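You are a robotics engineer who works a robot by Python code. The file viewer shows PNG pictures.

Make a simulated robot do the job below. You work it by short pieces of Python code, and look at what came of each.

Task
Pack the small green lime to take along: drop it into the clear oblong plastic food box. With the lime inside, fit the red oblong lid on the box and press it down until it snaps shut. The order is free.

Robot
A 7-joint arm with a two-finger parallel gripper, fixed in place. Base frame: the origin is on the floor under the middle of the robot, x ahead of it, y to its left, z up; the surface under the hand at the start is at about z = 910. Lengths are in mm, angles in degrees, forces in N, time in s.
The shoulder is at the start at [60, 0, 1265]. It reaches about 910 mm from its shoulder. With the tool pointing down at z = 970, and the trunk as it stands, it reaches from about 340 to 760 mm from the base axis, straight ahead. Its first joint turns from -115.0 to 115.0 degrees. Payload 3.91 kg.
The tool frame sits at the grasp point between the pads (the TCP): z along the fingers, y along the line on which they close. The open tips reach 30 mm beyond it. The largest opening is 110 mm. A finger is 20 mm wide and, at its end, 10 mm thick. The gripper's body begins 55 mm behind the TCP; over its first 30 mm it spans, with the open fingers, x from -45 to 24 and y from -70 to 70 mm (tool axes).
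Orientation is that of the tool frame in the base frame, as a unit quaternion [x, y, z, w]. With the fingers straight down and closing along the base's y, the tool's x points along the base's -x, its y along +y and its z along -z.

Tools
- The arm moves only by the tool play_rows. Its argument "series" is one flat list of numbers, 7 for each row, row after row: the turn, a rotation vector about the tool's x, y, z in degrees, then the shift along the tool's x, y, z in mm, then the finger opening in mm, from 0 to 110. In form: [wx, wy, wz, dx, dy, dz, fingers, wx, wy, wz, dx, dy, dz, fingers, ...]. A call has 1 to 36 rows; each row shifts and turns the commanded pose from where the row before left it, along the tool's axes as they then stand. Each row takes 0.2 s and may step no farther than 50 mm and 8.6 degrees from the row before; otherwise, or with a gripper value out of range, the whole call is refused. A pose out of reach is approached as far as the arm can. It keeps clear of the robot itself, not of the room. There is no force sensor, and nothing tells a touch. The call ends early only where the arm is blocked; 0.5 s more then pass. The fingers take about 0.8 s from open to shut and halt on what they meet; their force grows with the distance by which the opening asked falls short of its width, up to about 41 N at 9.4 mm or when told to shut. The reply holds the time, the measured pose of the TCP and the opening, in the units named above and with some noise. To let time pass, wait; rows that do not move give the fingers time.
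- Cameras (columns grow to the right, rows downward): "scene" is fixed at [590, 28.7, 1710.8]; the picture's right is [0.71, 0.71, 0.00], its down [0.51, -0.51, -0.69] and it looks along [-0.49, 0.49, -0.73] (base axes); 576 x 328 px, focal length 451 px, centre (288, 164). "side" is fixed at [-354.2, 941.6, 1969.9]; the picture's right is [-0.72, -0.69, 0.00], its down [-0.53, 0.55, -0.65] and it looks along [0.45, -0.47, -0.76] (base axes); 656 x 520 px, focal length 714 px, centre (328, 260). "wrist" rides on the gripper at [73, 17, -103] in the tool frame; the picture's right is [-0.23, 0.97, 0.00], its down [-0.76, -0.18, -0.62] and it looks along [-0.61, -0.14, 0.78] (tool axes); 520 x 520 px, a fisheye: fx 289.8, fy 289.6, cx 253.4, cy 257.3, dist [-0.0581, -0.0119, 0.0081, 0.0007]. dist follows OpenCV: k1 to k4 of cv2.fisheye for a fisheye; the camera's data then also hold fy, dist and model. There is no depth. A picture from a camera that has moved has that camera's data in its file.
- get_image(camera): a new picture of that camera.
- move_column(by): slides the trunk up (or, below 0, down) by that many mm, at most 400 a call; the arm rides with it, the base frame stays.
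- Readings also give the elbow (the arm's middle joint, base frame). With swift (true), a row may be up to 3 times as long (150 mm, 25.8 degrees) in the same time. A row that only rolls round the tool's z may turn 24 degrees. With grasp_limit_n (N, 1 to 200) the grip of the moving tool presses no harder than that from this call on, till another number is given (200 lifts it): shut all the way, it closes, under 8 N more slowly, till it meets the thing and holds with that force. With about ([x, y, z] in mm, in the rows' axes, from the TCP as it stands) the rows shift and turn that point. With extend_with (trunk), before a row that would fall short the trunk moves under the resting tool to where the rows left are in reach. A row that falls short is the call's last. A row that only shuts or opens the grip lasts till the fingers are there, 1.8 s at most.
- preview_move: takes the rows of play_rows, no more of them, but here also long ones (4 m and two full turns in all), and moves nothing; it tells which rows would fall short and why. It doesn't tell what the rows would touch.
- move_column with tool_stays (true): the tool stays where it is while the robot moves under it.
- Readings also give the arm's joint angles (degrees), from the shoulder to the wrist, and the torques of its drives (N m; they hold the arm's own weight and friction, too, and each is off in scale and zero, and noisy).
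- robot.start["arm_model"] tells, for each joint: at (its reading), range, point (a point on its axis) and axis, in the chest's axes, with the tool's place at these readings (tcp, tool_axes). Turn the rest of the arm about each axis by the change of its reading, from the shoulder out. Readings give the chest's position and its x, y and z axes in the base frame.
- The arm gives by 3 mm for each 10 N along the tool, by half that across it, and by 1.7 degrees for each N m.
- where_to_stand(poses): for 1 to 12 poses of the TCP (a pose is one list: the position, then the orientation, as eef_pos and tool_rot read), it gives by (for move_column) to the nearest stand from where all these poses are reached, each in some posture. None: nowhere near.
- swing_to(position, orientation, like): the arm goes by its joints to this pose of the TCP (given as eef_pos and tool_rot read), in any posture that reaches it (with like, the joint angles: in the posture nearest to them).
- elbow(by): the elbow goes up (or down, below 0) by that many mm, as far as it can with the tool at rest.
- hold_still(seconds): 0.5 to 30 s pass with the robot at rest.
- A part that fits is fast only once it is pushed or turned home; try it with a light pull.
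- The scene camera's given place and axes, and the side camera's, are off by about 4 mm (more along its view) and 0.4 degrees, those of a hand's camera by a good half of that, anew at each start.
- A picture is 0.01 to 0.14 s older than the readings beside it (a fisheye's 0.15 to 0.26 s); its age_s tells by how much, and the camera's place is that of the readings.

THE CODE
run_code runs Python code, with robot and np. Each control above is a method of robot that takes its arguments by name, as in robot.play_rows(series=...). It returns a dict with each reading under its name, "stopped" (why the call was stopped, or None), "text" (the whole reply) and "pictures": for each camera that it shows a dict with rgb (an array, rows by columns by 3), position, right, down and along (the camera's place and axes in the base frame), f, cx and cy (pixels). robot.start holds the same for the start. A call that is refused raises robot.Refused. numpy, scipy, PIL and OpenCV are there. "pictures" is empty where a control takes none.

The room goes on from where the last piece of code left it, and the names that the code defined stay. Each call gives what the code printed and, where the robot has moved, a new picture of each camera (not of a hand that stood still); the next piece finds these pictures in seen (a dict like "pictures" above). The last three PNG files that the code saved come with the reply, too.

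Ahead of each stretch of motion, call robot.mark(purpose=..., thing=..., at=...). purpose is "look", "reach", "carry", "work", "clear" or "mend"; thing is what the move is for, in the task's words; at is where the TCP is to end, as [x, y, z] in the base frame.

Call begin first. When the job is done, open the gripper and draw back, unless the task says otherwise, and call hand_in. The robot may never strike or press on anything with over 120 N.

Request:
begin()

```text
The code runs in /workdir/runs/start0.
clock: 0.0
eef_pos: [152.2, 445.9, 1187.0]
tool_rot: [0.0, 1.0, 0.0, 0.0]
grip_width: 109.8
joint angles: [-91.1, 28.5, -16.8, 108.7, 11.4, 44.4, 68.0]
joint torques: [0.39, -16.54, -1.13, -5.13, 0.14, -0.18, -0.06]
elbow: [68.2, 217.4, 1586.4]
trunk travel left (down, up): [-850.0, 140.0]
chest position: [0.2, 0.1, 1265.5]
chest axes: [[1.0, -0.0001, -0.0001], [0.0001, 1.0, -0.0001], [0.0001, 0.0001, 1.0]]
at 0 s; pictures: scene, wrist, side
```

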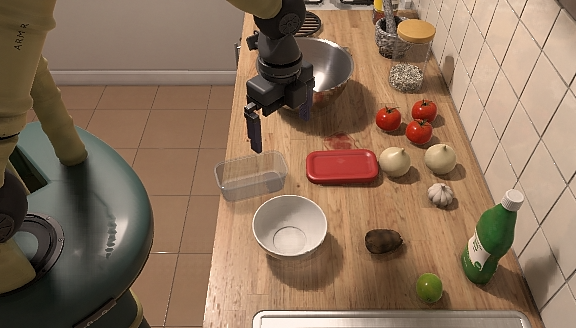

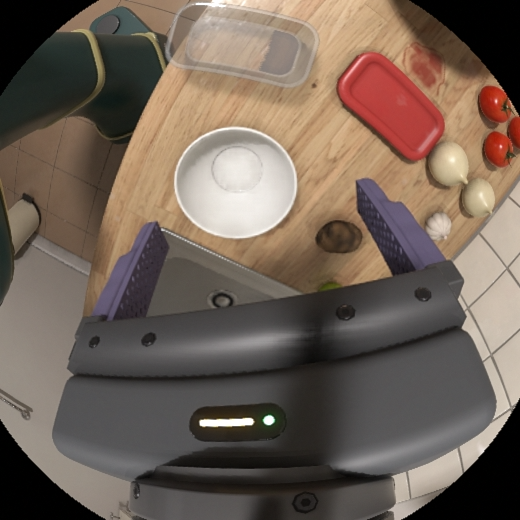

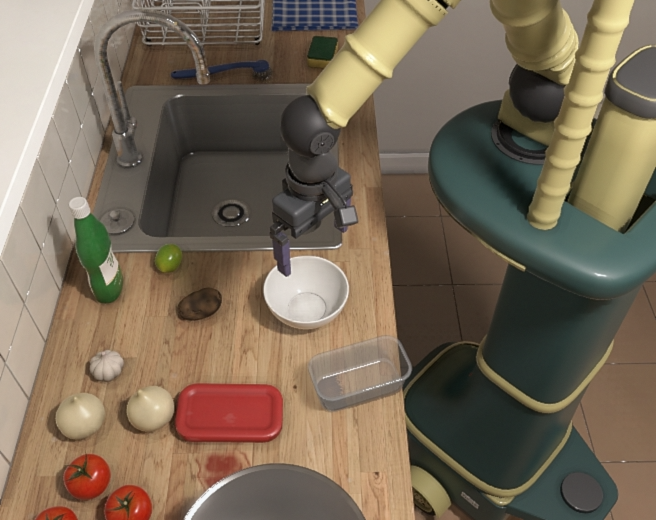

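```python
import cv2, json
from PIL import Image
print(robot.start.keys())
P=robot.start['pictures']
for k,v in P.items():
    print(k,{a:(b if a!='rgb' else b.shape) for a,b in v.items()})
print(robot.start['arm_model'])
def crop(p,box,s,name):
    im=Image.fromarray(p['rgb']).crop(box); im=im.resize((im.width*s,im.height*s),Image.BICUBIC); im.save(name)
crop(P['scene'],(200,130,460,320),5,'a.png')
crop(P['side'],(140,230,430,460),4,'b.png')
crop(P['wrist'],(150,0,460,180),4,'c.png')
```

```text
dict_keys(['stopped', 'text', 'clock', 'eef_pos', 'tool_rot', 'grip_width', 'joint angles', 'joint torques', 'elbow', 'trunk travel left (down, up)', 'chest position', 'chest axes', 'pictures', 'arm_model'])
scene {'position': array([ 590. ,   28.7, 1710.8]), 'right': array([0.7064, 0.7078, 0.    ]), 'down': array([ 0.5145, -0.5135, -0.6867]), 'along': array([-0.4861,  0.4851, -0.7269]), 'f': 450.6, 'cx': 288.0, 'cy': 164.0, 'age_s': 0.093, 'rgb': (328, 576, 3)}
wrist {'position': array([  78. ,  464.3, 1289.8]), 'right': array([2.277e-01, 9.737e-01, 5.000e-04]), 'down': array([ 0.7614, -0.1784,  0.6233]), 'along': array([ 0.607 , -0.1416, -0.7819]), 'f': 289.8, 'cx': 253.4, 'cy': 257.3, 'fy': 289.6, 'dist': array([-0.0581, -0.0119,  0.0081,  0.0007]), 'model': 'fisheye', 'age_s': 0.194, 'rgb': (520, 520, 3)}
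side {'position': array([-354.2,  941.6, 1969.9]), 'right': array([-0.7212, -0.6927,  0.    ]), 'down': array([-0.5257,  0.5474, -0.6512]), 'along': array([ 0.4511, -0.4696, -0.7589]), 'f': 714.3, 'cx': 328.0, 'cy': 260.0, 'age_s': 0.047, 'rgb': (520, 656, 3)}
{'at': [-91.07, 28.46, -16.82, 108.74, 11.37, 44.4, 68.0], 'range': [[-112.0, 112.0], [-18.0, 155.0], [-147.0, 147.0], [2.0, 147.0], [-164.0, 164.0], [-115.0, 115.0], [-172.0, 172.0]], 'point': [[59.9, -0.2, -99.8], [59.9, -0.2, 0.2], [58.8, 55.4, 102.7], [66.7, 216.7, 324.7], [95.8, 308.5, 279.2], [151.3, 445.9, 127.9], [151.3, 445.9, 57.9]], 'axis': [[0.0001, 0.0001, -1.0], [-0.9998, -0.0186, -0.0001], [-0.0089, 0.4764, 0.8792], [-0.9617, 0.2366, -0.138], [0.2621, 0.6488, -0.7144], [-0.9272, 0.3746, 0.0], [0.0001, 0.0002, -1.0]], 'slides': [False, False, False, False, False, False, False], 'tcp': [151.3, 446.0, -77.1], 'tool_axes': [[-1.0, -0.0001, -0.0001], [-0.0001, 1.0, 0.0002], [0.0001, 0.0002, -1.0]]}
at 0 s; pictures: a.png, b.png, c.png
```

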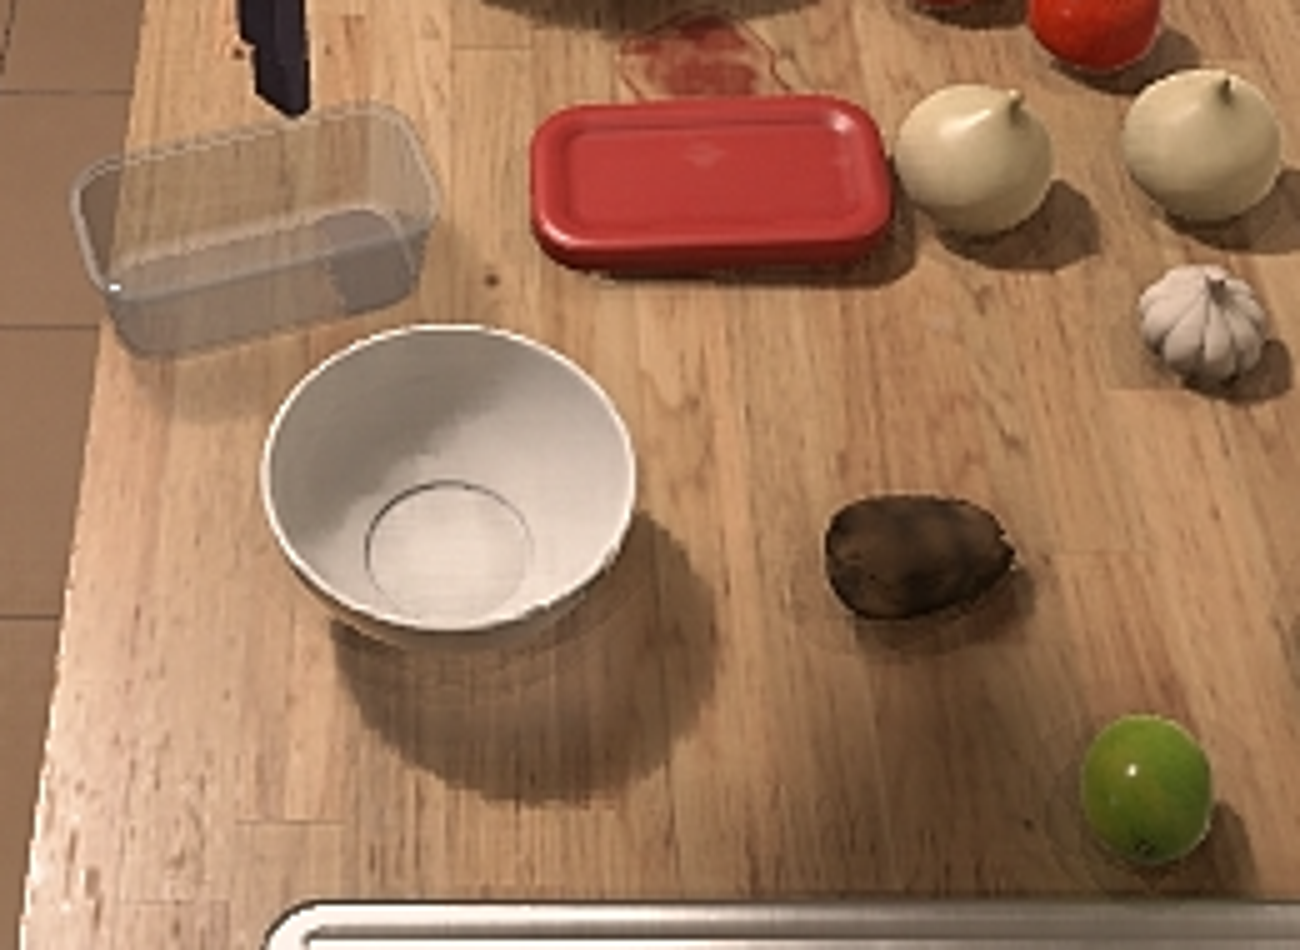

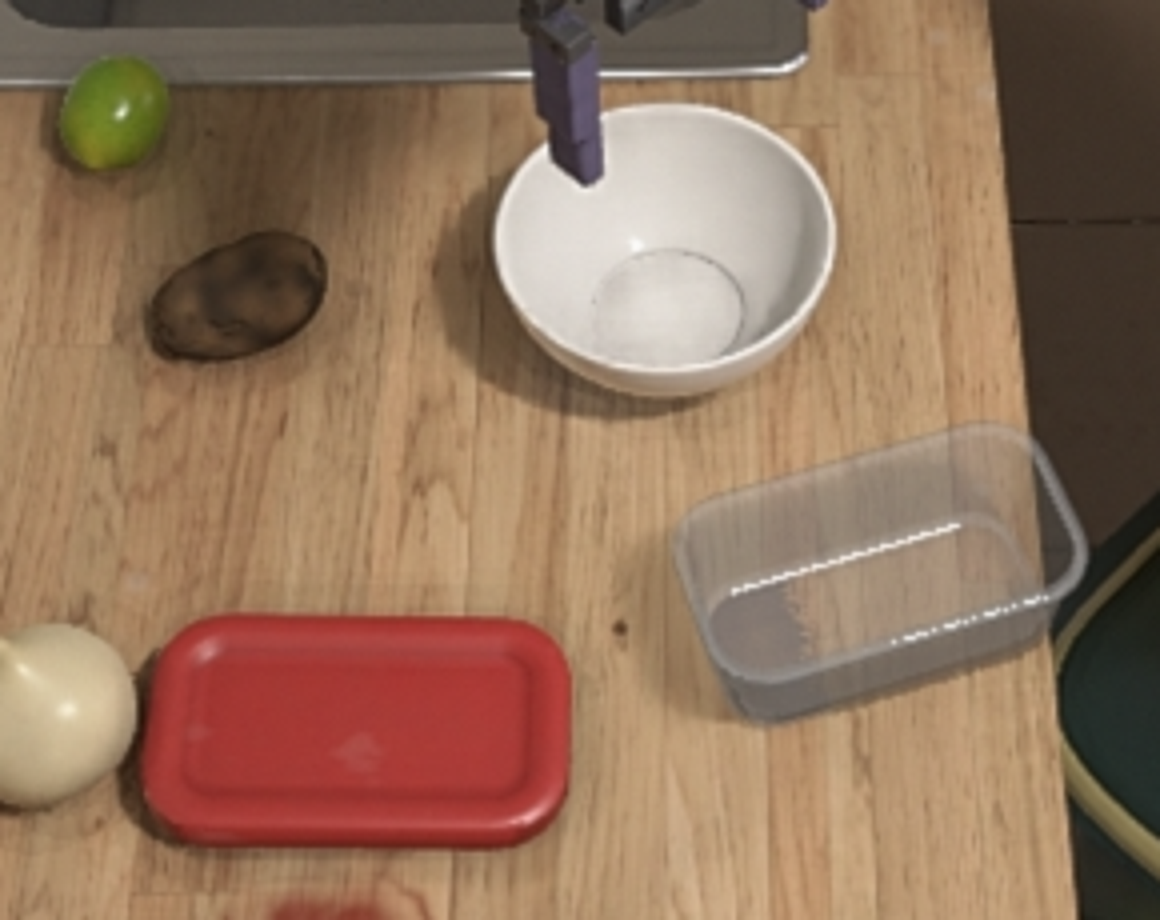

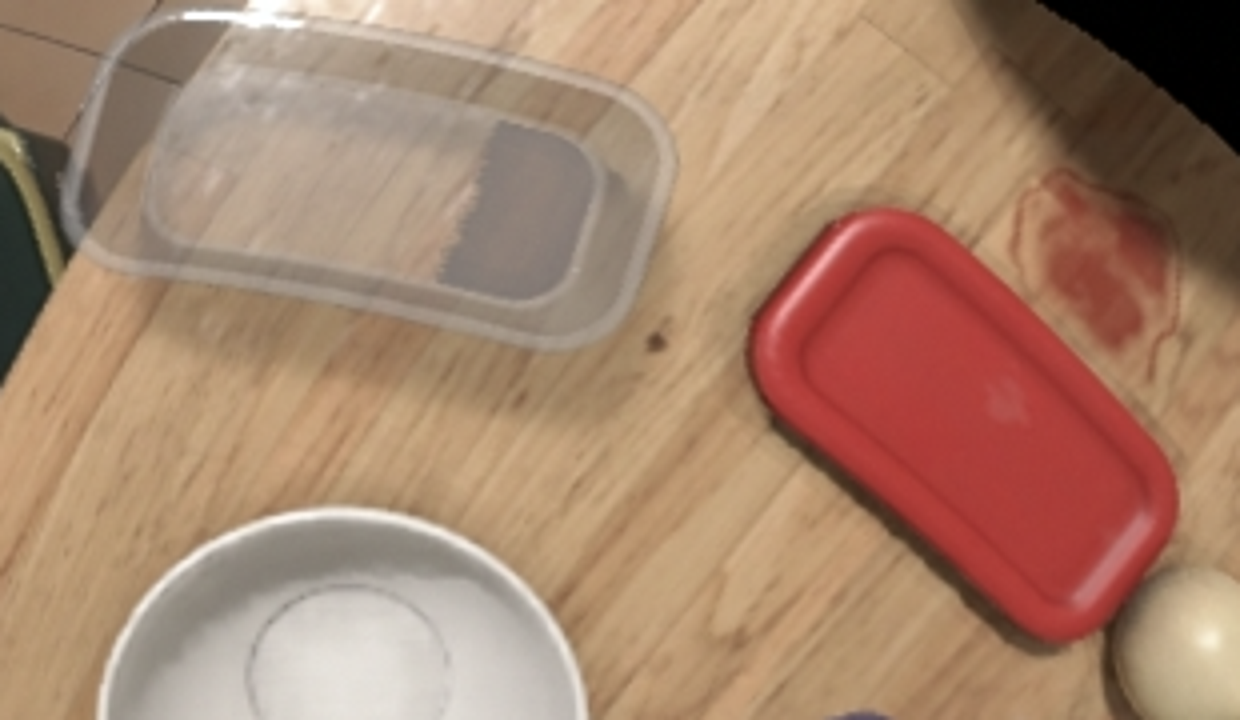

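```python
from scipy.optimize import least_squares
from scipy.spatial.transform import Rotation as R
def proj(p,X):
    X=np.atleast_2d(np.array(X,float)); d=X-p['position']
    x=d@p['right']; y=d@p['down']; z=d@p['along']
    if p.get('model')=='fisheye':
        r=np.hypot(x,y); th=np.arctan2(r,z); k=p['dist']
        td=th*(1+k[0]*th**2+k[1]*th**4+k[2]*th**6+k[3]*th**8)
        s=td/np.maximum(r,1e-9)
        return np.c_[p['cx']+p['f']*x*s,p['cy']+p['fy']*y*s]
    return np.c_[p['cx']+p['f']*x/z,p['cy']+p['f']*y/z]
def ray(p,uv):
    u,v=uv
    if p.get('model')=='fisheye':
        a=(u-p['cx'])/p['f']; b=(v-p['cy'])/p['fy']; td=np.hypot(a,b); k=p['dist']; th=td
        for _ in range(30):
            th=td/(1+k[0]*th**2+k[1]*th**4+k[2]*th**6+k[3]*th**8)
        s=np.sin(th)/max(td,1e-9)
        d=a*s*p['right']+b*s*p['down']+np.cos(th)*p['along']
    else:
        d=(u-p['cx'])/p['f']*p['right']+(v-p['cy'])/p['f']*p['down']+p['along']
    return d/np.linalg.norm(d)
def onz(p,uv,z):
    d=ray(p,uv); return p['position']+d*(z-p['position'][2])/d[2]
def tri(obs):
    A=np.zeros((3,3)); b=np.zeros(3)
    for p,uv in obs:
        d=ray(p,uv); M=np.eye(3)-np.outer(d,d); A+=M; b+=M@p['position']
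    X=np.linalg.solve(A,b)
    return X,[np.round(proj(p,X)[0]-uv,1) for p,uv in obs]
S,W,D=P['scene'],P['wrist'],P['side']
sa=lambda x,y:(200+x/5-.5,130+y/5-.5)
sb=lambda x,y:(140+x/4-.5,230+y/4-.5)
sc=lambda x,y:(150+x/4-.5,y/4-.5)
print('knot',tri([(S,sa(491,279)),(D,sb(620,628)),(W,sc(656,342))]))
print('lime',tri([(S,sa(1147,790)),(D,sb(115,113))]))
print('lidmark',tri([(S,sa(702,156)),(D,sb(357,752)),(W,sc(1005,402))]))
print('bowl bottom',tri([(S,sa(449,552)),(D,sb(668,311)),(W,sc(349,676))]))
def rect(p,z,x0,x1,y0,y1,s=3):
    xs=np.arange(x0,x1,1/s); ys=np.arange(y1,y0,-1/s)
    X,Y=np.meshgrid(xs,ys)
    uv=proj(p,np.c_[X.ravel(),Y.ravel(),np.full(X.size,z)])
    return cv2.remap(p['rgb'],uv[:,0].reshape(X.shape).astype('f4'),uv[:,1].reshape(X.shape).astype('f4'),cv2.INTER_CUBIC)
ims=[rect(p,910,-150,450,250,750,1) for p in (S,D,W)]
Image.fromarray(np.hstack(ims)).save('a.png')
```

```text
knot (array([117.97094448, 531.78734063, 911.71622395]), [array([-0., -1.]), array([0. , 1.5]), array([-1.6,  2.1])])
lime (array([485.0187639 , 508.69042938, 934.95938193]), [array([ 0.2, -0. ]), array([0.2, 0.1])])
lidmark (array([145.34156424, 650.19021113, 927.58146512]), [array([ 0.2, -0.9]), array([1.1, 1.5]), array([-0.7,  2.2])])
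bowl bottom (array([215.02833178, 406.13991015, 919.7855402 ]), [array([-0.2, -0.9]), array([-0.2,  2.8]), array([-2.1,  3.8])])
at 0 s; pictures: a.png
```

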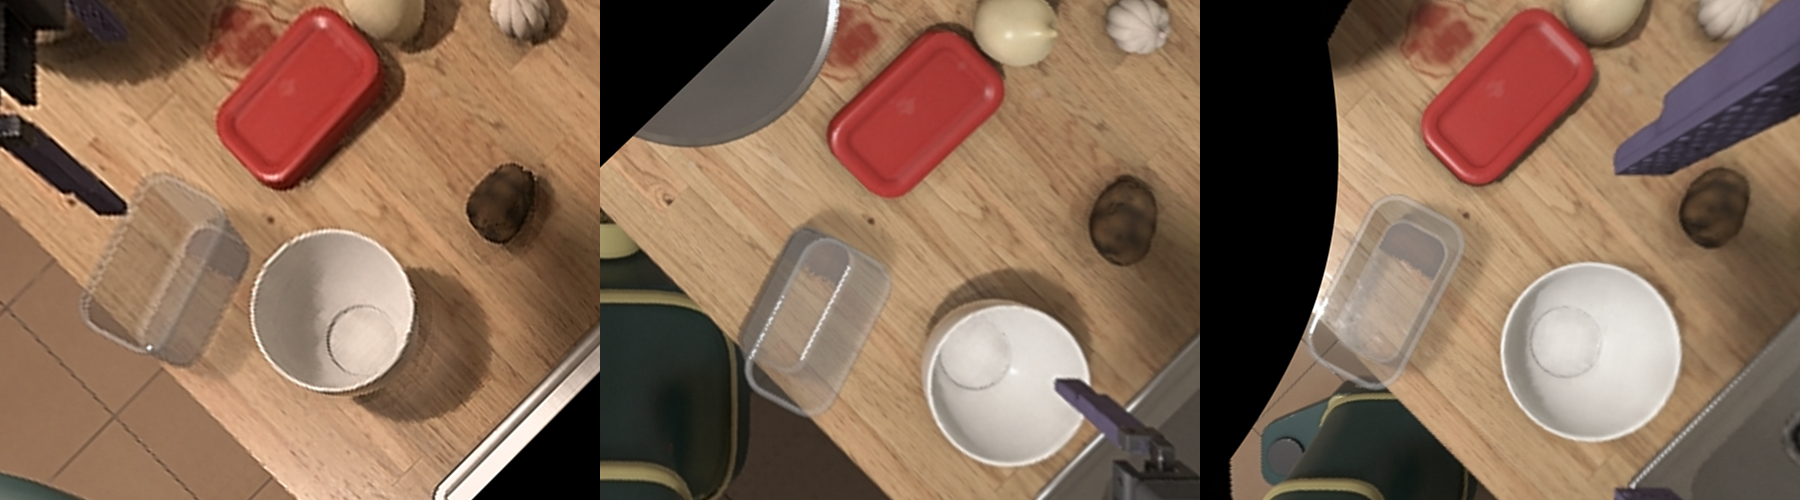

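```python
rows=[]
for z in (965,975):
    rows.append(np.hstack([rect(p,z,-30,150,350,560,3) for p in (S,D,W)]))
Image.fromarray(np.vstack(rows)).save('a.png')
Image.fromarray(np.hstack([rect(p,925,55,265,540,750,3) for p in (S,D,W)])).save('b.png')
crop(P['scene'],(205,140,300,210),12,'c.png')
```

```text
at 0 s; pictures: a.png, b.png, c.png
```

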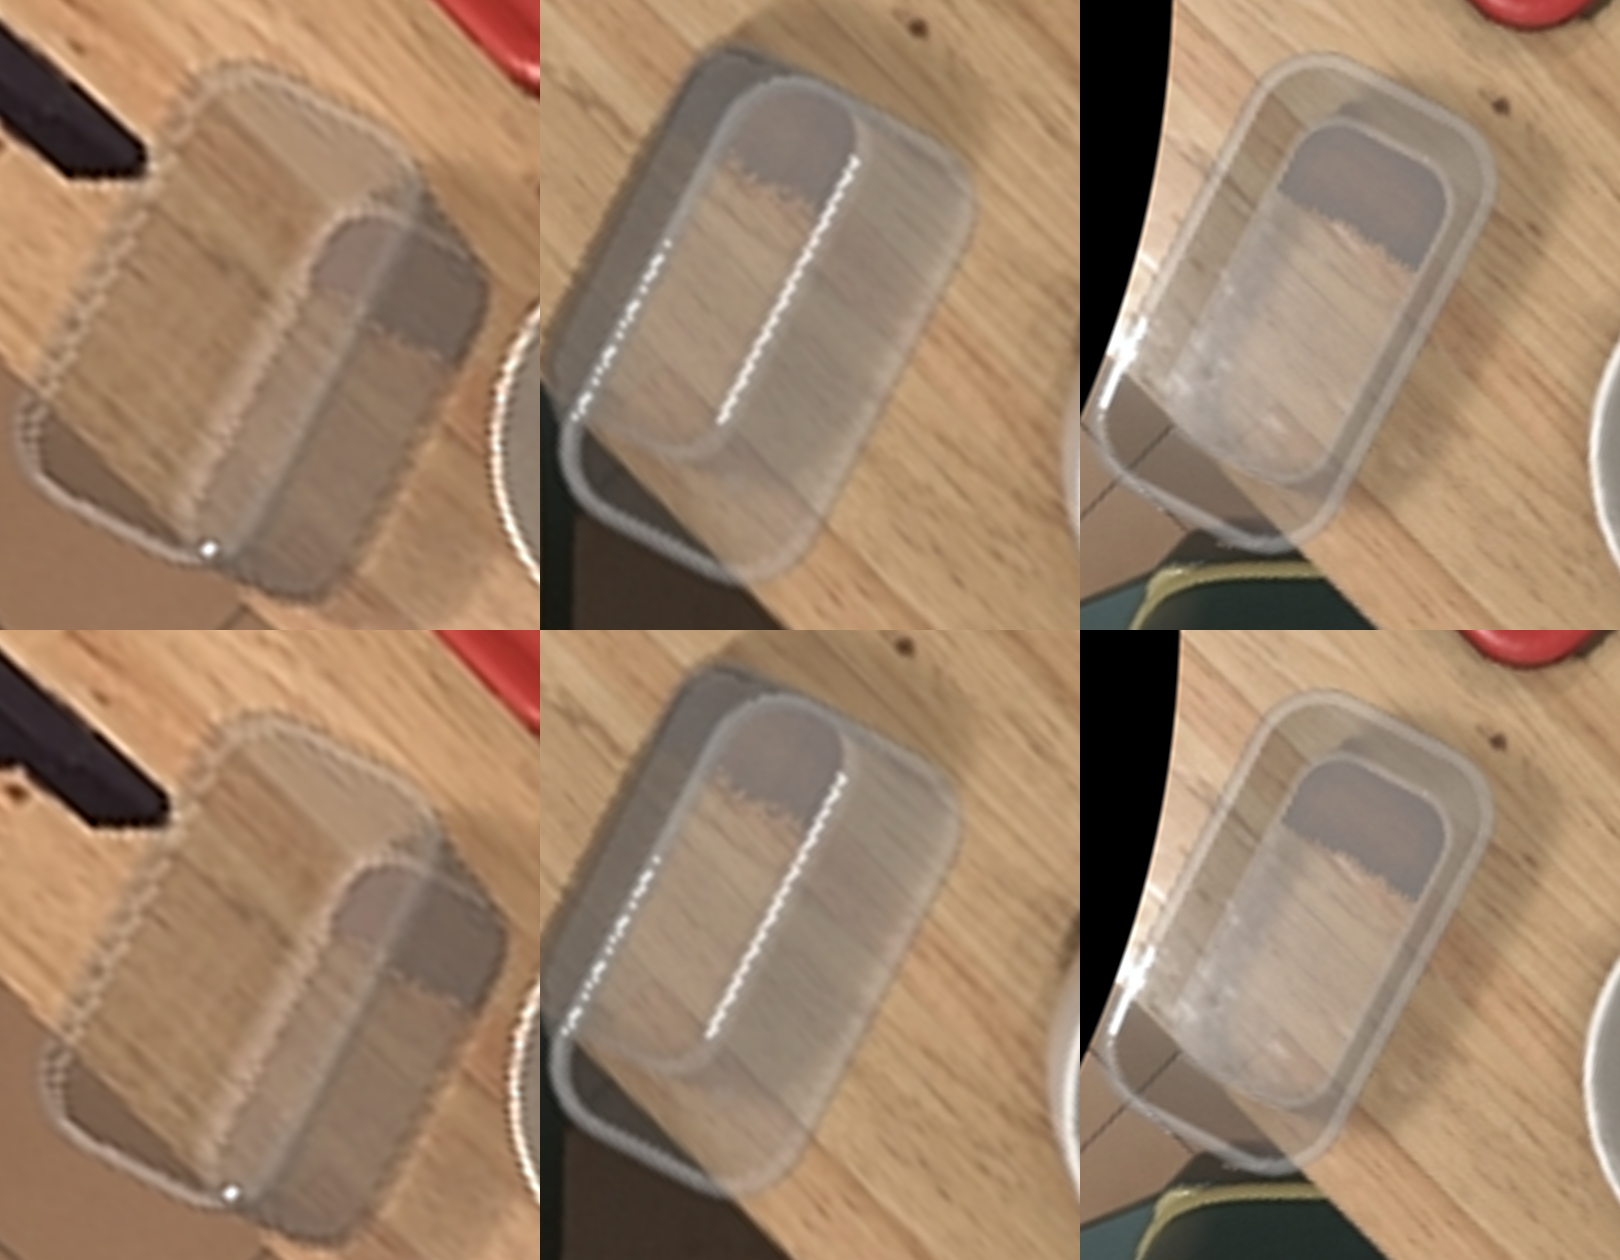

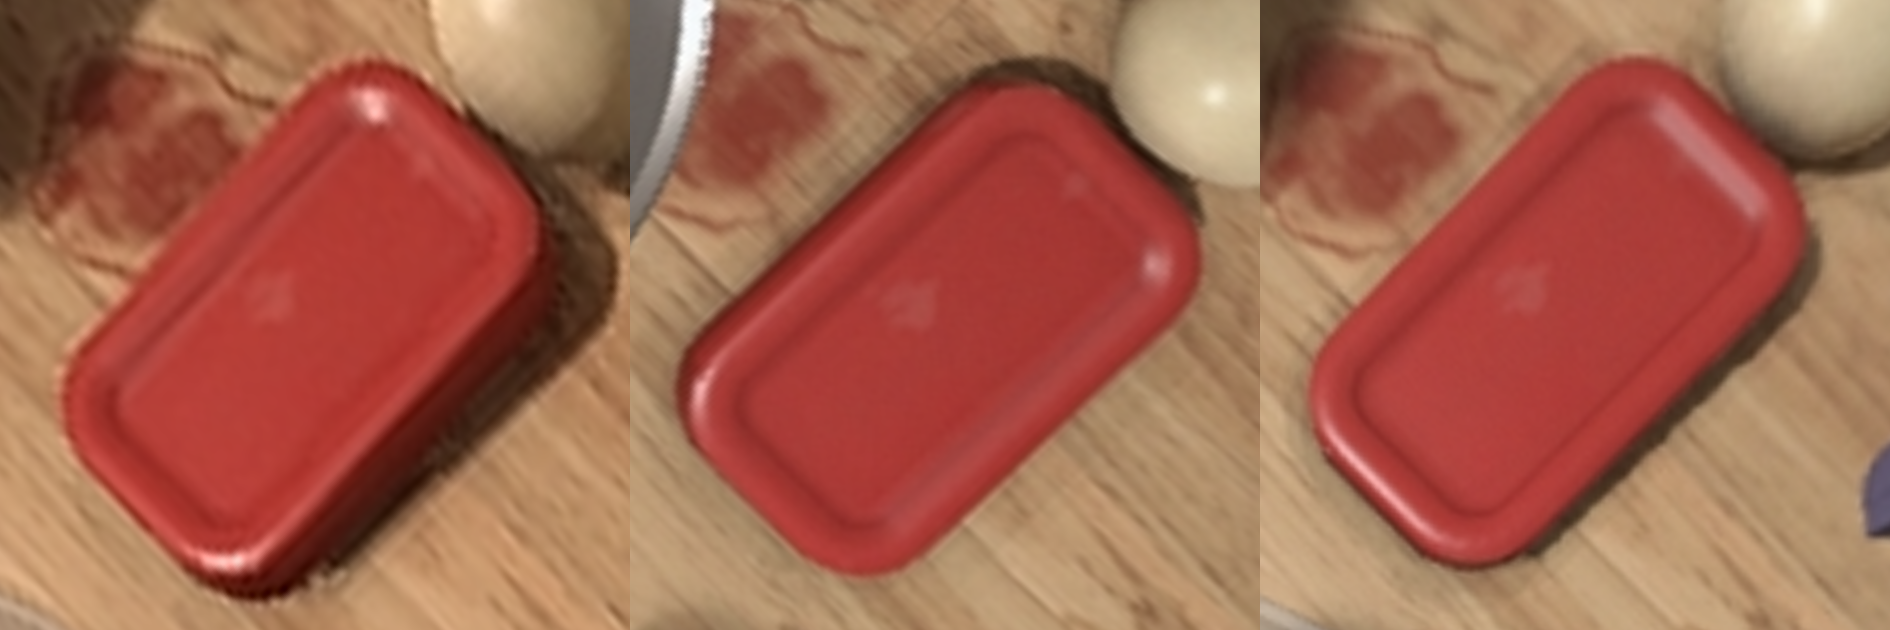

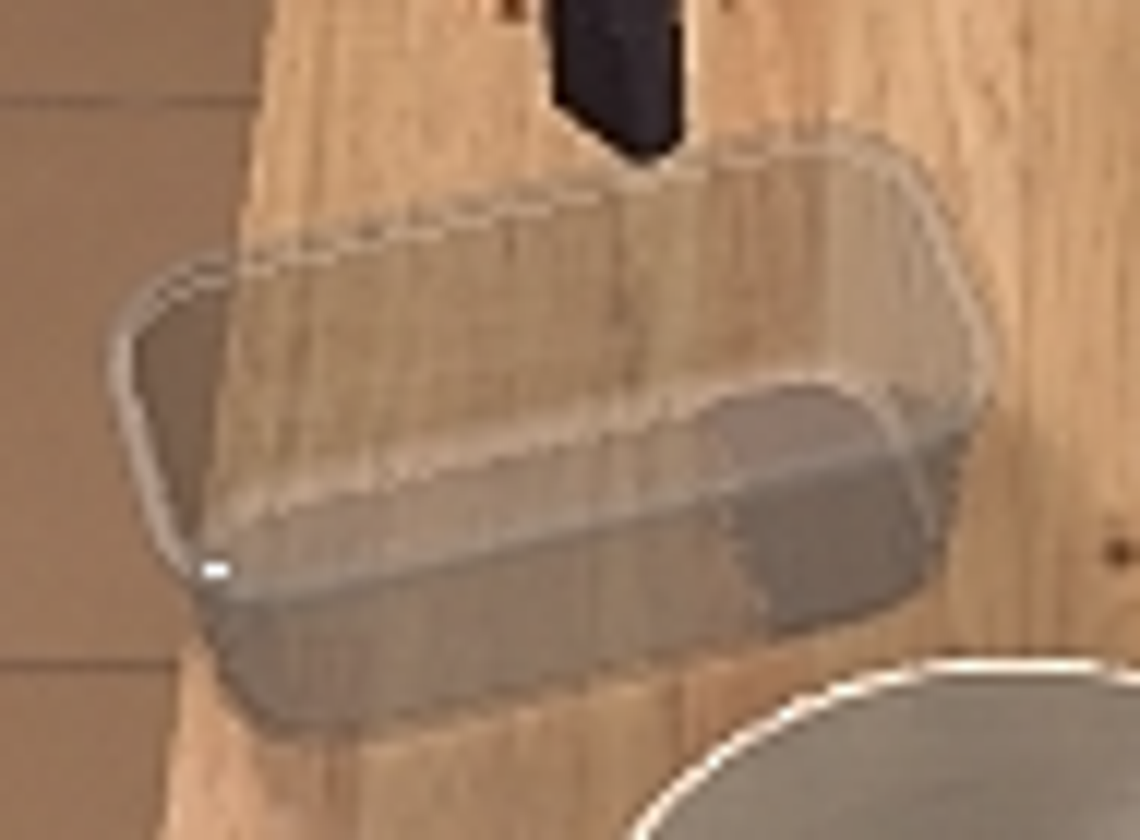

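```python
crop(P['scene'],(400,180,540,320),7,'a.png')
crop(P['side'],(60,185,200,325),7,'b.png')
def green_contour(p,c,r=22):
    s=6
    x0,y0=int(c[0]-r),int(c[1]-r)
    im=cv2.resize(p['rgb'][y0:y0+2*r,x0:x0+2*r],None,fx=s,fy=s,interpolation=cv2.INTER_CUBIC).astype(float)
    g=(im[...,1]-0.5*im[...,0]-0.5*im[...,2])/(im.sum(2)+30)
    m=(g>0.05).astype('u1')
    cs,_=cv2.findContours(m,cv2.RETR_EXTERNAL,cv2.CHAIN_APPROX_NONE)
    cc=max(cs,key=cv2.contourArea)[:,0,:]
    return (cc+0.5)/s-0.5+[x0,y0]
cS=green_contour(S,(429,288)); cD=green_contour(D,(168,258))
print(cv2.fitEllipse(cS.astype('f4')),cv2.fitEllipse(cD.astype('f4')))
def ell_res(q,obs):
    c=q[:3]; a,b,yaw=q[3:6]
    M=np.diag([1/a,1/b,1/b])@R.from_euler('z',yaw,degrees=True).as_matrix().T
    out=[]
    for p,cs in obs:
        o=M@(p['position']-c)
        for uv in cs[::8]:
            d=M@ray(p,uv); d/=np.linalg.norm(d)
            out.append((np.linalg.norm(o-(o@d)*d)-1)*b)
    return np.array(out)
r=least_squares(ell_res,[485,509,935,28,24,-45],args=([(S,cS),(D,cD)],))
print(r.x,np.std(r.fun))
print('cap',tri([(S,(514,195)),(D,(78,202))]))
```

```text
((428.79278564453125, 287.2969970703125), (25.994768142700195, 29.47295570373535), 165.28257751464844) ((168.31053161621094, 257.7979431152344), (26.148303985595703, 30.47654151916504), 35.78293991088867)
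[484.31072763 508.77110589 935.66171655  29.12847807  23.99655404
 -66.50802224] 0.9538612236897631
cap (array([ 519.92971435,  622.29962464, 1141.24399037]), [array([ 0.9, -0.2]), array([0.8, 0.3])])
at 0 s; pictures: a.png, b.png
```

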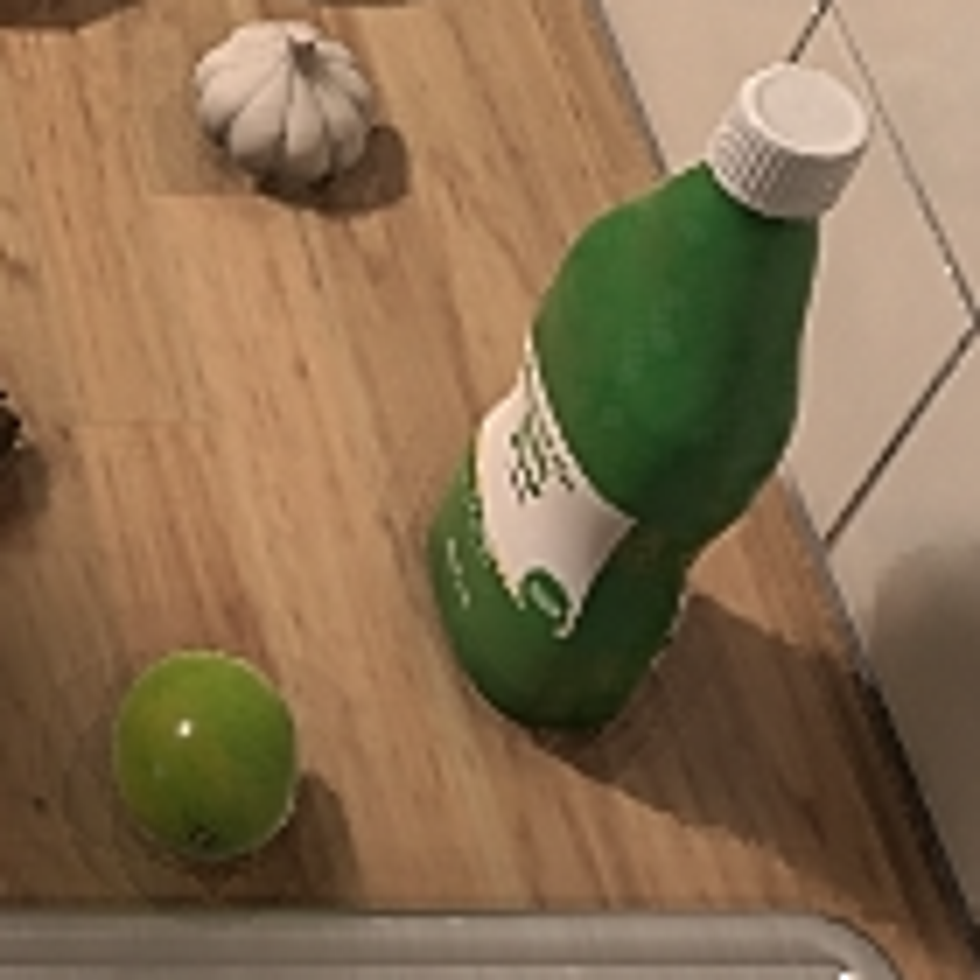

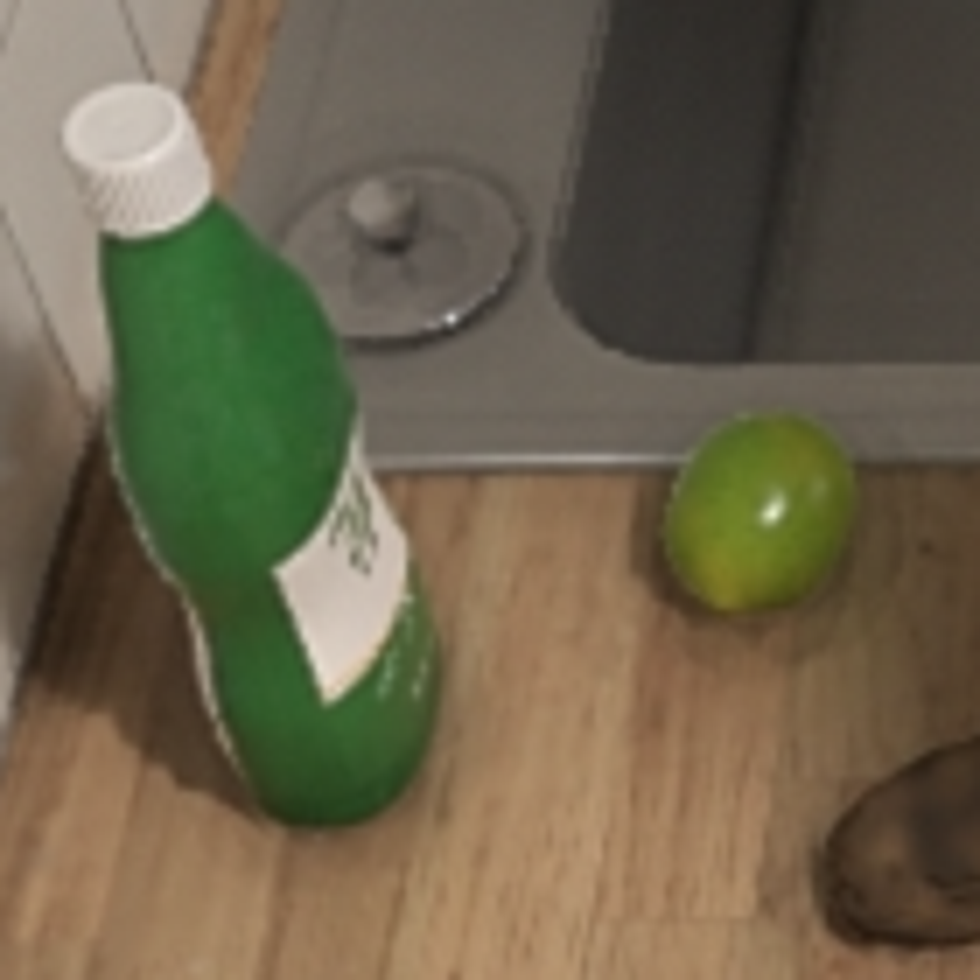

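```python
from scipy.interpolate import CubicSpline, PchipInterpolator
from scipy.spatial.transform import Slerp
def ori(ydeg,pitch=0):
    a=np.radians(ydeg); y=np.array([np.cos(a),np.sin(a),0]); z=np.array([0,0,-1.]); x=np.cross(y,z)
    return R.from_matrix(np.c_[x,y,z])*R.from_euler('y',pitch,degrees=True)
cmd={'p':np.array(robot.start['eef_pos'],float),'R':R.from_quat(robot.start['tool_rot']),'g':110.}
def plan(pts,Rend=None,gend=None,step=35,rot_span=(0,1),g_span=(0,1),n=None,ease=True):
    pts=np.array([cmd['p']]+list(pts),float)
    Rend=cmd['R'] if Rend is None else Rend; gend=cmd['g'] if gend is None else gend
    d=np.r_[0,np.cumsum(np.maximum(np.linalg.norm(np.diff(pts,axis=0),axis=1),1e-3))]
    f=PchipInterpolator(d/d[-1],pts)
    sl=Slerp([0,1],R.concatenate([cmd['R'],Rend]))
    N=n or max(1,int(np.ceil(d[-1]/step)))
    while True:
        t=np.arange(1,N+1)/N
        s=(0.45*t+0.55*(3*t**2-2*t**3)) if ease else t
        p0,R0=cmd['p'],cmd['R']; rows=[]; ok=True; path=[]
        for si in s:
            p=f(min(si,1)); Ri=sl(np.clip((si-rot_span[0])/(rot_span[1]-rot_span[0]),0,1))
            g=cmd['g']+(gend-cmd['g'])*np.clip((si-g_span[0])/(g_span[1]-g_span[0]),0,1)
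            w=(R0.inv()*Ri).as_rotvec(degrees=True); dp=R0.inv().apply(p-p0)
            if np.linalg.norm(w)>8.4 or np.linalg.norm(dp)>49: ok=False
            rows+= [*w,*dp,float(g)]; p0,R0=p,Ri; path.append(p)
        if ok: break
        N+=1
    return dict(series=[float(round(x,4)) for x in rows],p=p0,R=R0,g=gend,N=N,path=np.array(path))
log=[]
def show(r):
    Rm=R.from_quat(r['tool_rot'])
    print('stopped',r['stopped'],'pos',r['eef_pos'],'err',np.round(np.array(r['eef_pos'])-cmd['p'],1),'roterr(base)',np.round((Rm*cmd['R'].inv()).as_rotvec(degrees=True),2),'grip',r['grip_width'])
    print(' joints',r['joint angles'],'torq',r['joint torques'],'chest',r['chest position'],'t',r['clock'])
def go(pl,**kw):
    r=robot.play_rows(series=pl['series'],**kw)
    cmd.update(p=pl['p'],R=pl['R'],g=pl['g']); show(r); log.append(r); return r
lime=np.array([484.3,508.8,935.])
Rl=ori(30,12); print(Rl.as_matrix().round(2))
zl=Rl.as_matrix()[:,2]
gl=lime-zl*12
pre=gl-zl*75
pl=plan([[330,455,1130],pre],Rl,80,rot_span=(0,0.9))
print(pl['N'],pre,gl)
print(robot.preview_move(series=pl['series']+[0,0,0,0,0,75,80])['text'])
print('tap',onz(D,(128,160),915),onz(D,(231,213),750))
```

```text
[[-0.49  0.87 -0.1 ]
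 [ 0.85  0.5   0.18]
 [ 0.21  0.   -0.98]]
12 [ 493.34415855  493.13505788 1020.09884126] [485.54747014 506.63931833 946.73777121]
every row is in reach
tap [793.74303767 385.05690725 915.        ] [640.09528923 240.46146441 750.        ]
at 0 s; pictures: scene, wrist, side
```

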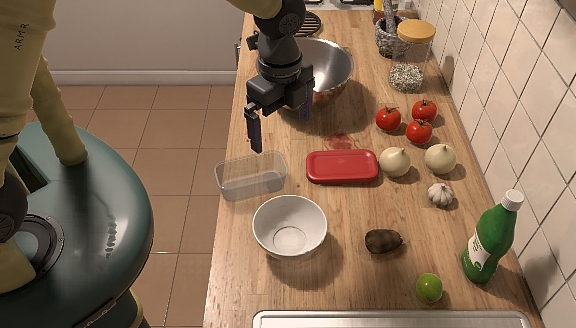

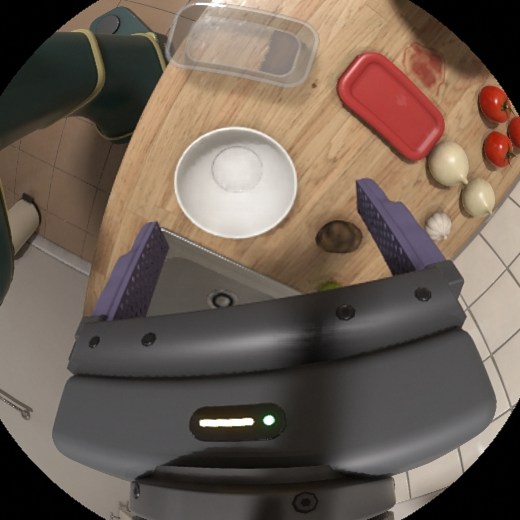

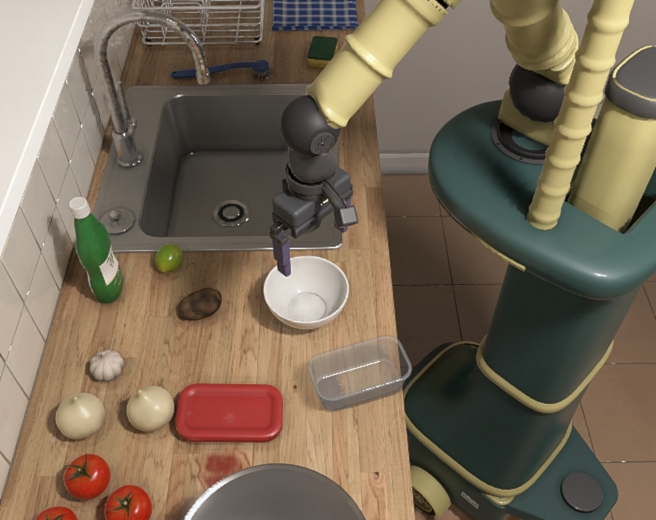

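```python
views=[P]
robot.mark(purpose='reach',thing='small green lime',at=gl.round(1).tolist())
r=go(pl)
print(r['pictures'].keys())
```

```text
stopped None pos [492.7, 493.2, 1021.1] err [-0.6  0.1  1. ] roterr(base) [0.01 0.05 0.17] grip 80.1
 joints [-53.2, 68.7, -18.3, 59.6, 35.8, 54.7, 85.0] torq [0.31, -25.22, -2.04, -5.84, 0.32, -0.14, -0.06] chest [0.5, 0.2, 1265.5] t 3.2
dict_keys([])
at 3 s; pictures: scene, wrist, side
```

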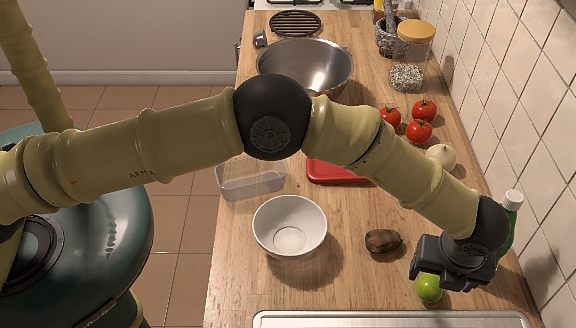

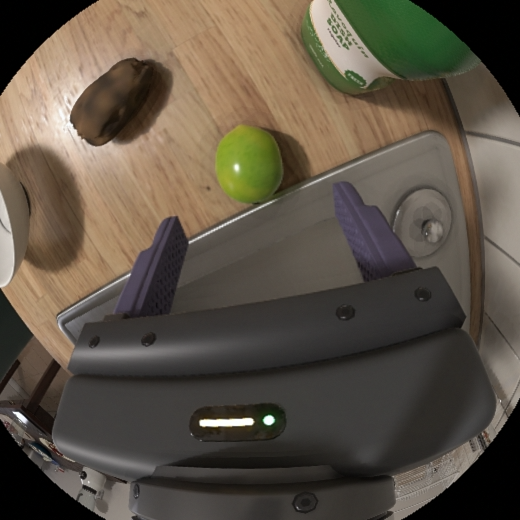

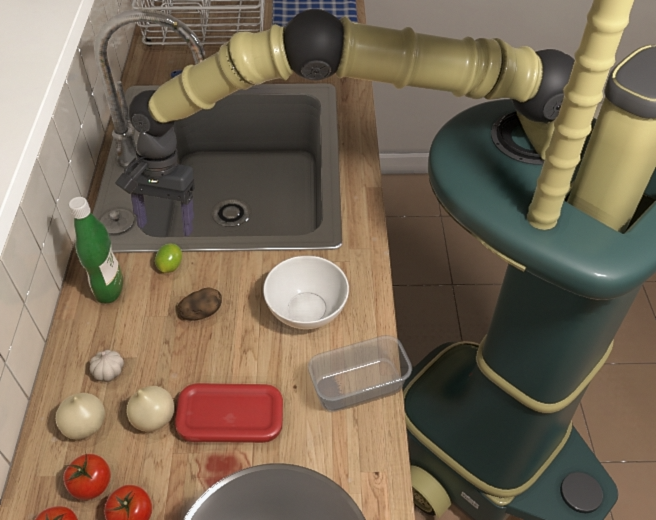

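```python
views.append(dict(seen)); W1=seen['wrist']
cW=green_contour(W1,(249,164),48)
print(cv2.fitEllipse(cW.astype('f4')), proj(W1,lime))
rr=least_squares(ell_res,[485,509,935,28,24,-65],args=([(S,cS),(D,cD),(W1,cW[::3])],))
print(rr.x,np.std(rr.fun))
for z in (932,934,936):
    r2=least_squares(lambda q:ell_res([q[0],q[1],z,*q[2:]],[(W1,cW[::3])]),[485,509,28,24,-65]); print(z,r2.x)
# finger tips in wrist image
Rm=R.from_quat(r['tool_rot']); pm=np.array(r['eef_pos'])
im=cv2.resize(W1['rgb'],None,fx=2,fy=2,interpolation=cv2.INTER_CUBIC)
for sy in (-1,1):
    for x in (-10,10):
        for y in (40,50):
            u=proj(W1,pm+Rm.apply([x,sy*y,30]))[0]; cv2.circle(im,tuple(int(round(a*2+.5)) for a in u),2,(255,255,0),-1)
Image.fromarray(im).save('a.png')
```

```text
((249.13905334472656, 165.2993927001953), (68.56480407714844, 81.9461441040039), 162.3202362060547) [[253.96851158 172.57365831]]
[482.3138114  510.29760824 936.32087196  30.08837792  23.3670154
 -62.01918311] 1.922656920624595
932 [479.41852145 512.38220065  29.79752165  23.8978994  -58.10277298]
934 [479.44882111 512.70489288  29.5045273   23.66291519 -58.10277423]
936 [479.47912077 513.02758513  29.21153291  23.42793101 -58.10277637]
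at 3 s; pictures: a.png
```

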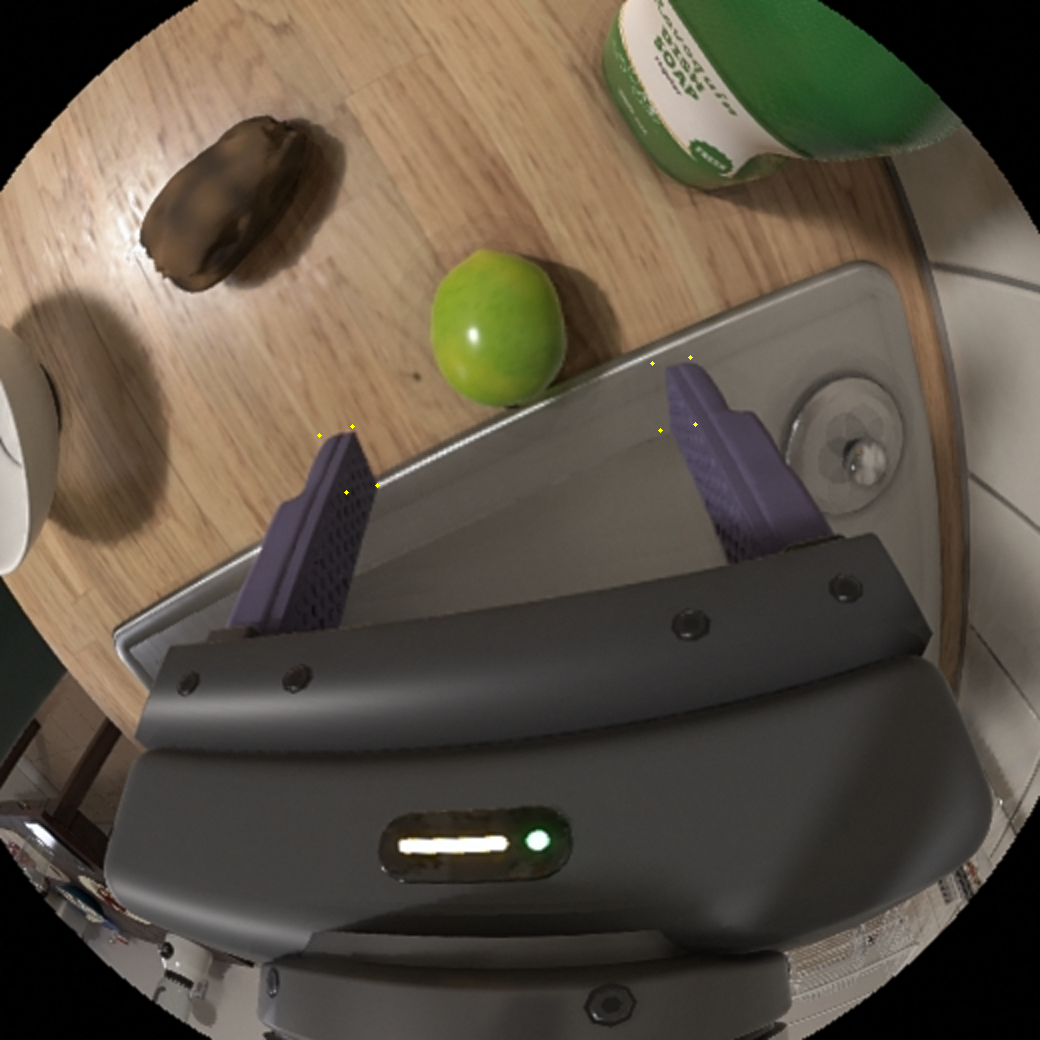

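```python
lime=np.array([478.8,511.3,934.]); gl=lime-zl*13
robot.mark(purpose='reach',thing='small green lime',at=gl.round(1).tolist())
pl=plan([gl-zl*35,gl],gend=72,step=20)
r=go(pl)
r=robot.play_rows(series=[0,0,0,0,0,0,0],grasp_limit_n=15); cmd['g']=0; show(r)
```

```text
stopped None pos [480.1, 509.0, 948.6] err [-0.1  0.   1.9] roterr(base) [-0.09  0.1   0.18] grip 71.8
 joints [-54.4, 77.1, -18.2, 54.6, 38.4, 51.3, 85.5] torq [0.13, -26.76, -1.55, -5.08, 0.38, -0.27, -0.06] chest [0.1, 0.0, 1265.5] t 4.5
stopped None pos [480.6, 509.4, 948.5] err [0.4 0.4 1.8] roterr(base) [-0.18  0.16  0.29] grip 45.1
 joints [-54.3, 77.3, -18.2, 54.3, 38.3, 51.5, 85.6] torq [0.33, -25.26, -1.94, -5.52, 0.26, -0.21, -0.04] chest [0.3, -0.1, 1265.5] t 7.0
at 7 s; pictures: scene, wrist, side
```

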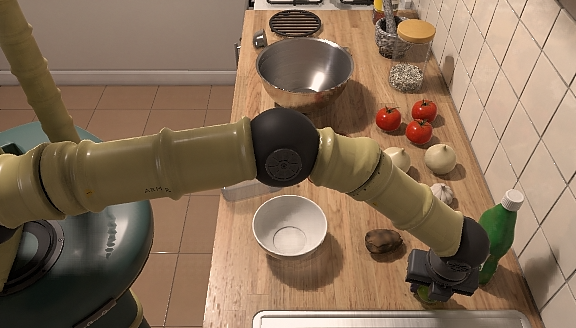

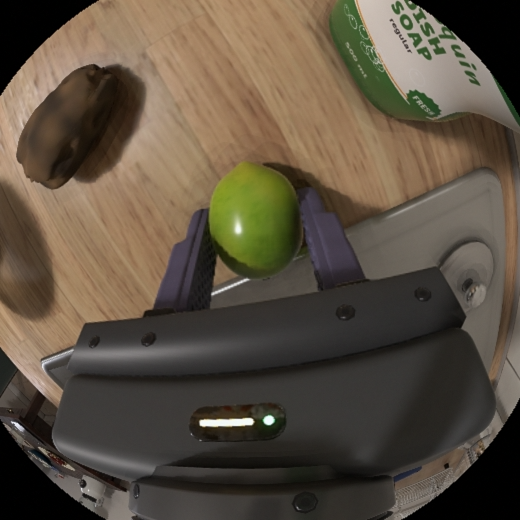

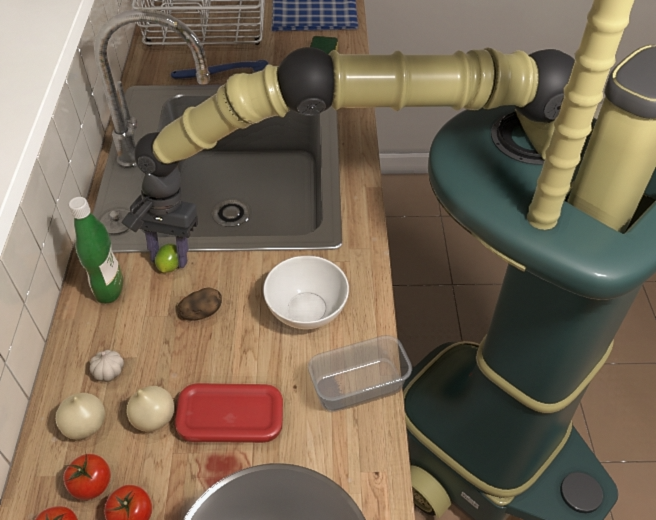

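```python
views.append(dict(seen)); W2=seen['wrist']
cW2=green_contour(W2,(255,220),66)
r2=least_squares(lambda q:ell_res([q[0],q[1],q[2],29.5,23.7,q[3]],[(W2,cW2[::3])]),[480,511,934,-60]); print(r2.x, R.from_quat(r['tool_rot']).inv().apply(r2.x[:3]-r['eef_pos']))
box=np.array([46,458,970.])
Rb=ori(62,0)
tgt=np.array([49,463,1035.])
pl=plan([gl-zl*50+[-5,-3,0],[400,490,1060],[200,470,1075],[80,464,1058],tgt],Rb,step=36,rot_span=(0.2,0.95))
print(pl['N'],pl['path'].round())
print(robot.preview_move(series=pl['series']+[0,0,0,0,0,80,0])['text'])
robot.mark(purpose='carry',thing='small green lime',at=[49,463,952])
r=go(pl)
```

```text
[479.08589098 512.32571245 926.48745078 -71.25055219] [-1.32914397  0.25400611 22.21651413]
15 [[ 480.  503.  967.]
 [ 480.  498.  991.]
 [ 472.  495. 1016.]
 [ 442.  493. 1042.]
 [ 402.  490. 1060.]
 [ 365.  486. 1065.]
 [ 322.  482. 1070.]
 [ 277.  477. 1073.]
 [ 233.  473. 1075.]
 [ 191.  469. 1075.]
 [ 151.  467. 1072.]
 [ 115.  465. 1066.]
 [  85.  464. 1060.]
 [  64.  463. 1049.]
 [  49.  463. 1035.]]
every row is in reach
stopped None pos [50.0, 460.3, 1034.0] err [ 1.  -2.7 -1. ] roterr(base) [-0.11  0.03 -0.13] grip 44.7
 joints [-103.0, 46.6, -15.9, 111.2, 27.3, 25.9, 95.1] torq [0.65, -20.14, -1.64, -3.4, 0.24, -0.13, -0.09] chest [-0.9, 0.1, 1264.1] t 10.5
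at 11 s; pictures: scene, wrist, side
```

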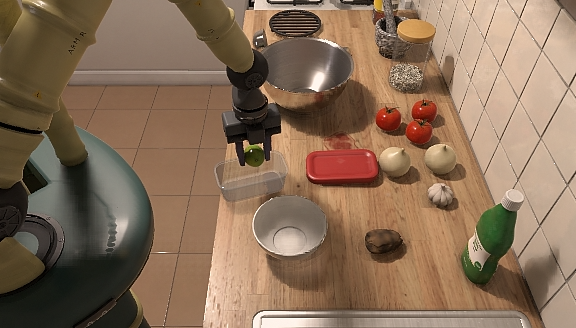

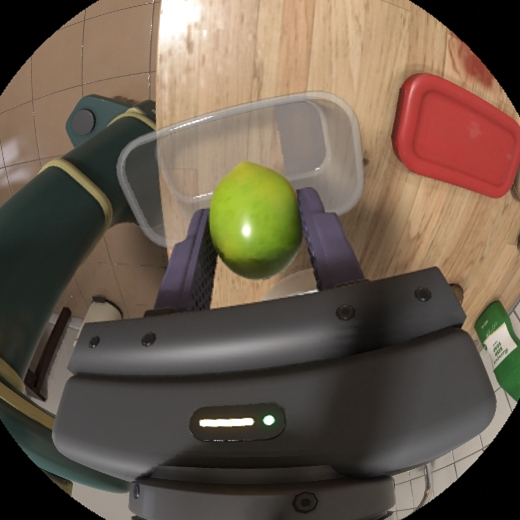

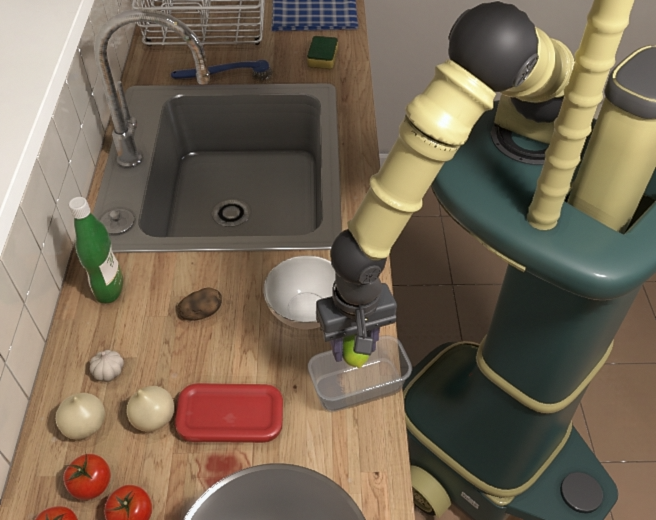

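```python
views.append(dict(seen)); W3=seen['wrist']
ims=[rect(p,908,-50,560,330,760,1.3) for p in (W,W1,W2,W3)]
Image.fromarray(np.vstack([np.hstack(ims[:2]),np.hstack(ims[2:])])).save('a.png')
Image.fromarray(np.hstack([rect(p,968,-40,140,350,560,4) for p in (W,W3)])).save('b.png')
for w in (W,W1,W2,W3): print(w['position'],w['along'],w['right'])
```

```text
[  78.   464.3 1289.8] [ 0.607  -0.1416 -0.7819] [2.277e-01 9.737e-01 5.000e-04]
[ 482.5  545.2 1135.4] [ 0.0938 -0.4435 -0.8914] [ 0.9538  0.2967 -0.0473]
[ 471.   561.3 1062.6] [ 0.0926 -0.4449 -0.8908] [ 0.9535  0.2974 -0.0494]
[  -7.   510.9 1136.7] [ 0.4674 -0.4114 -0.7825] [ 0.6596  0.7515 -0.0011]
at 11 s; pictures: a.png, b.png
```

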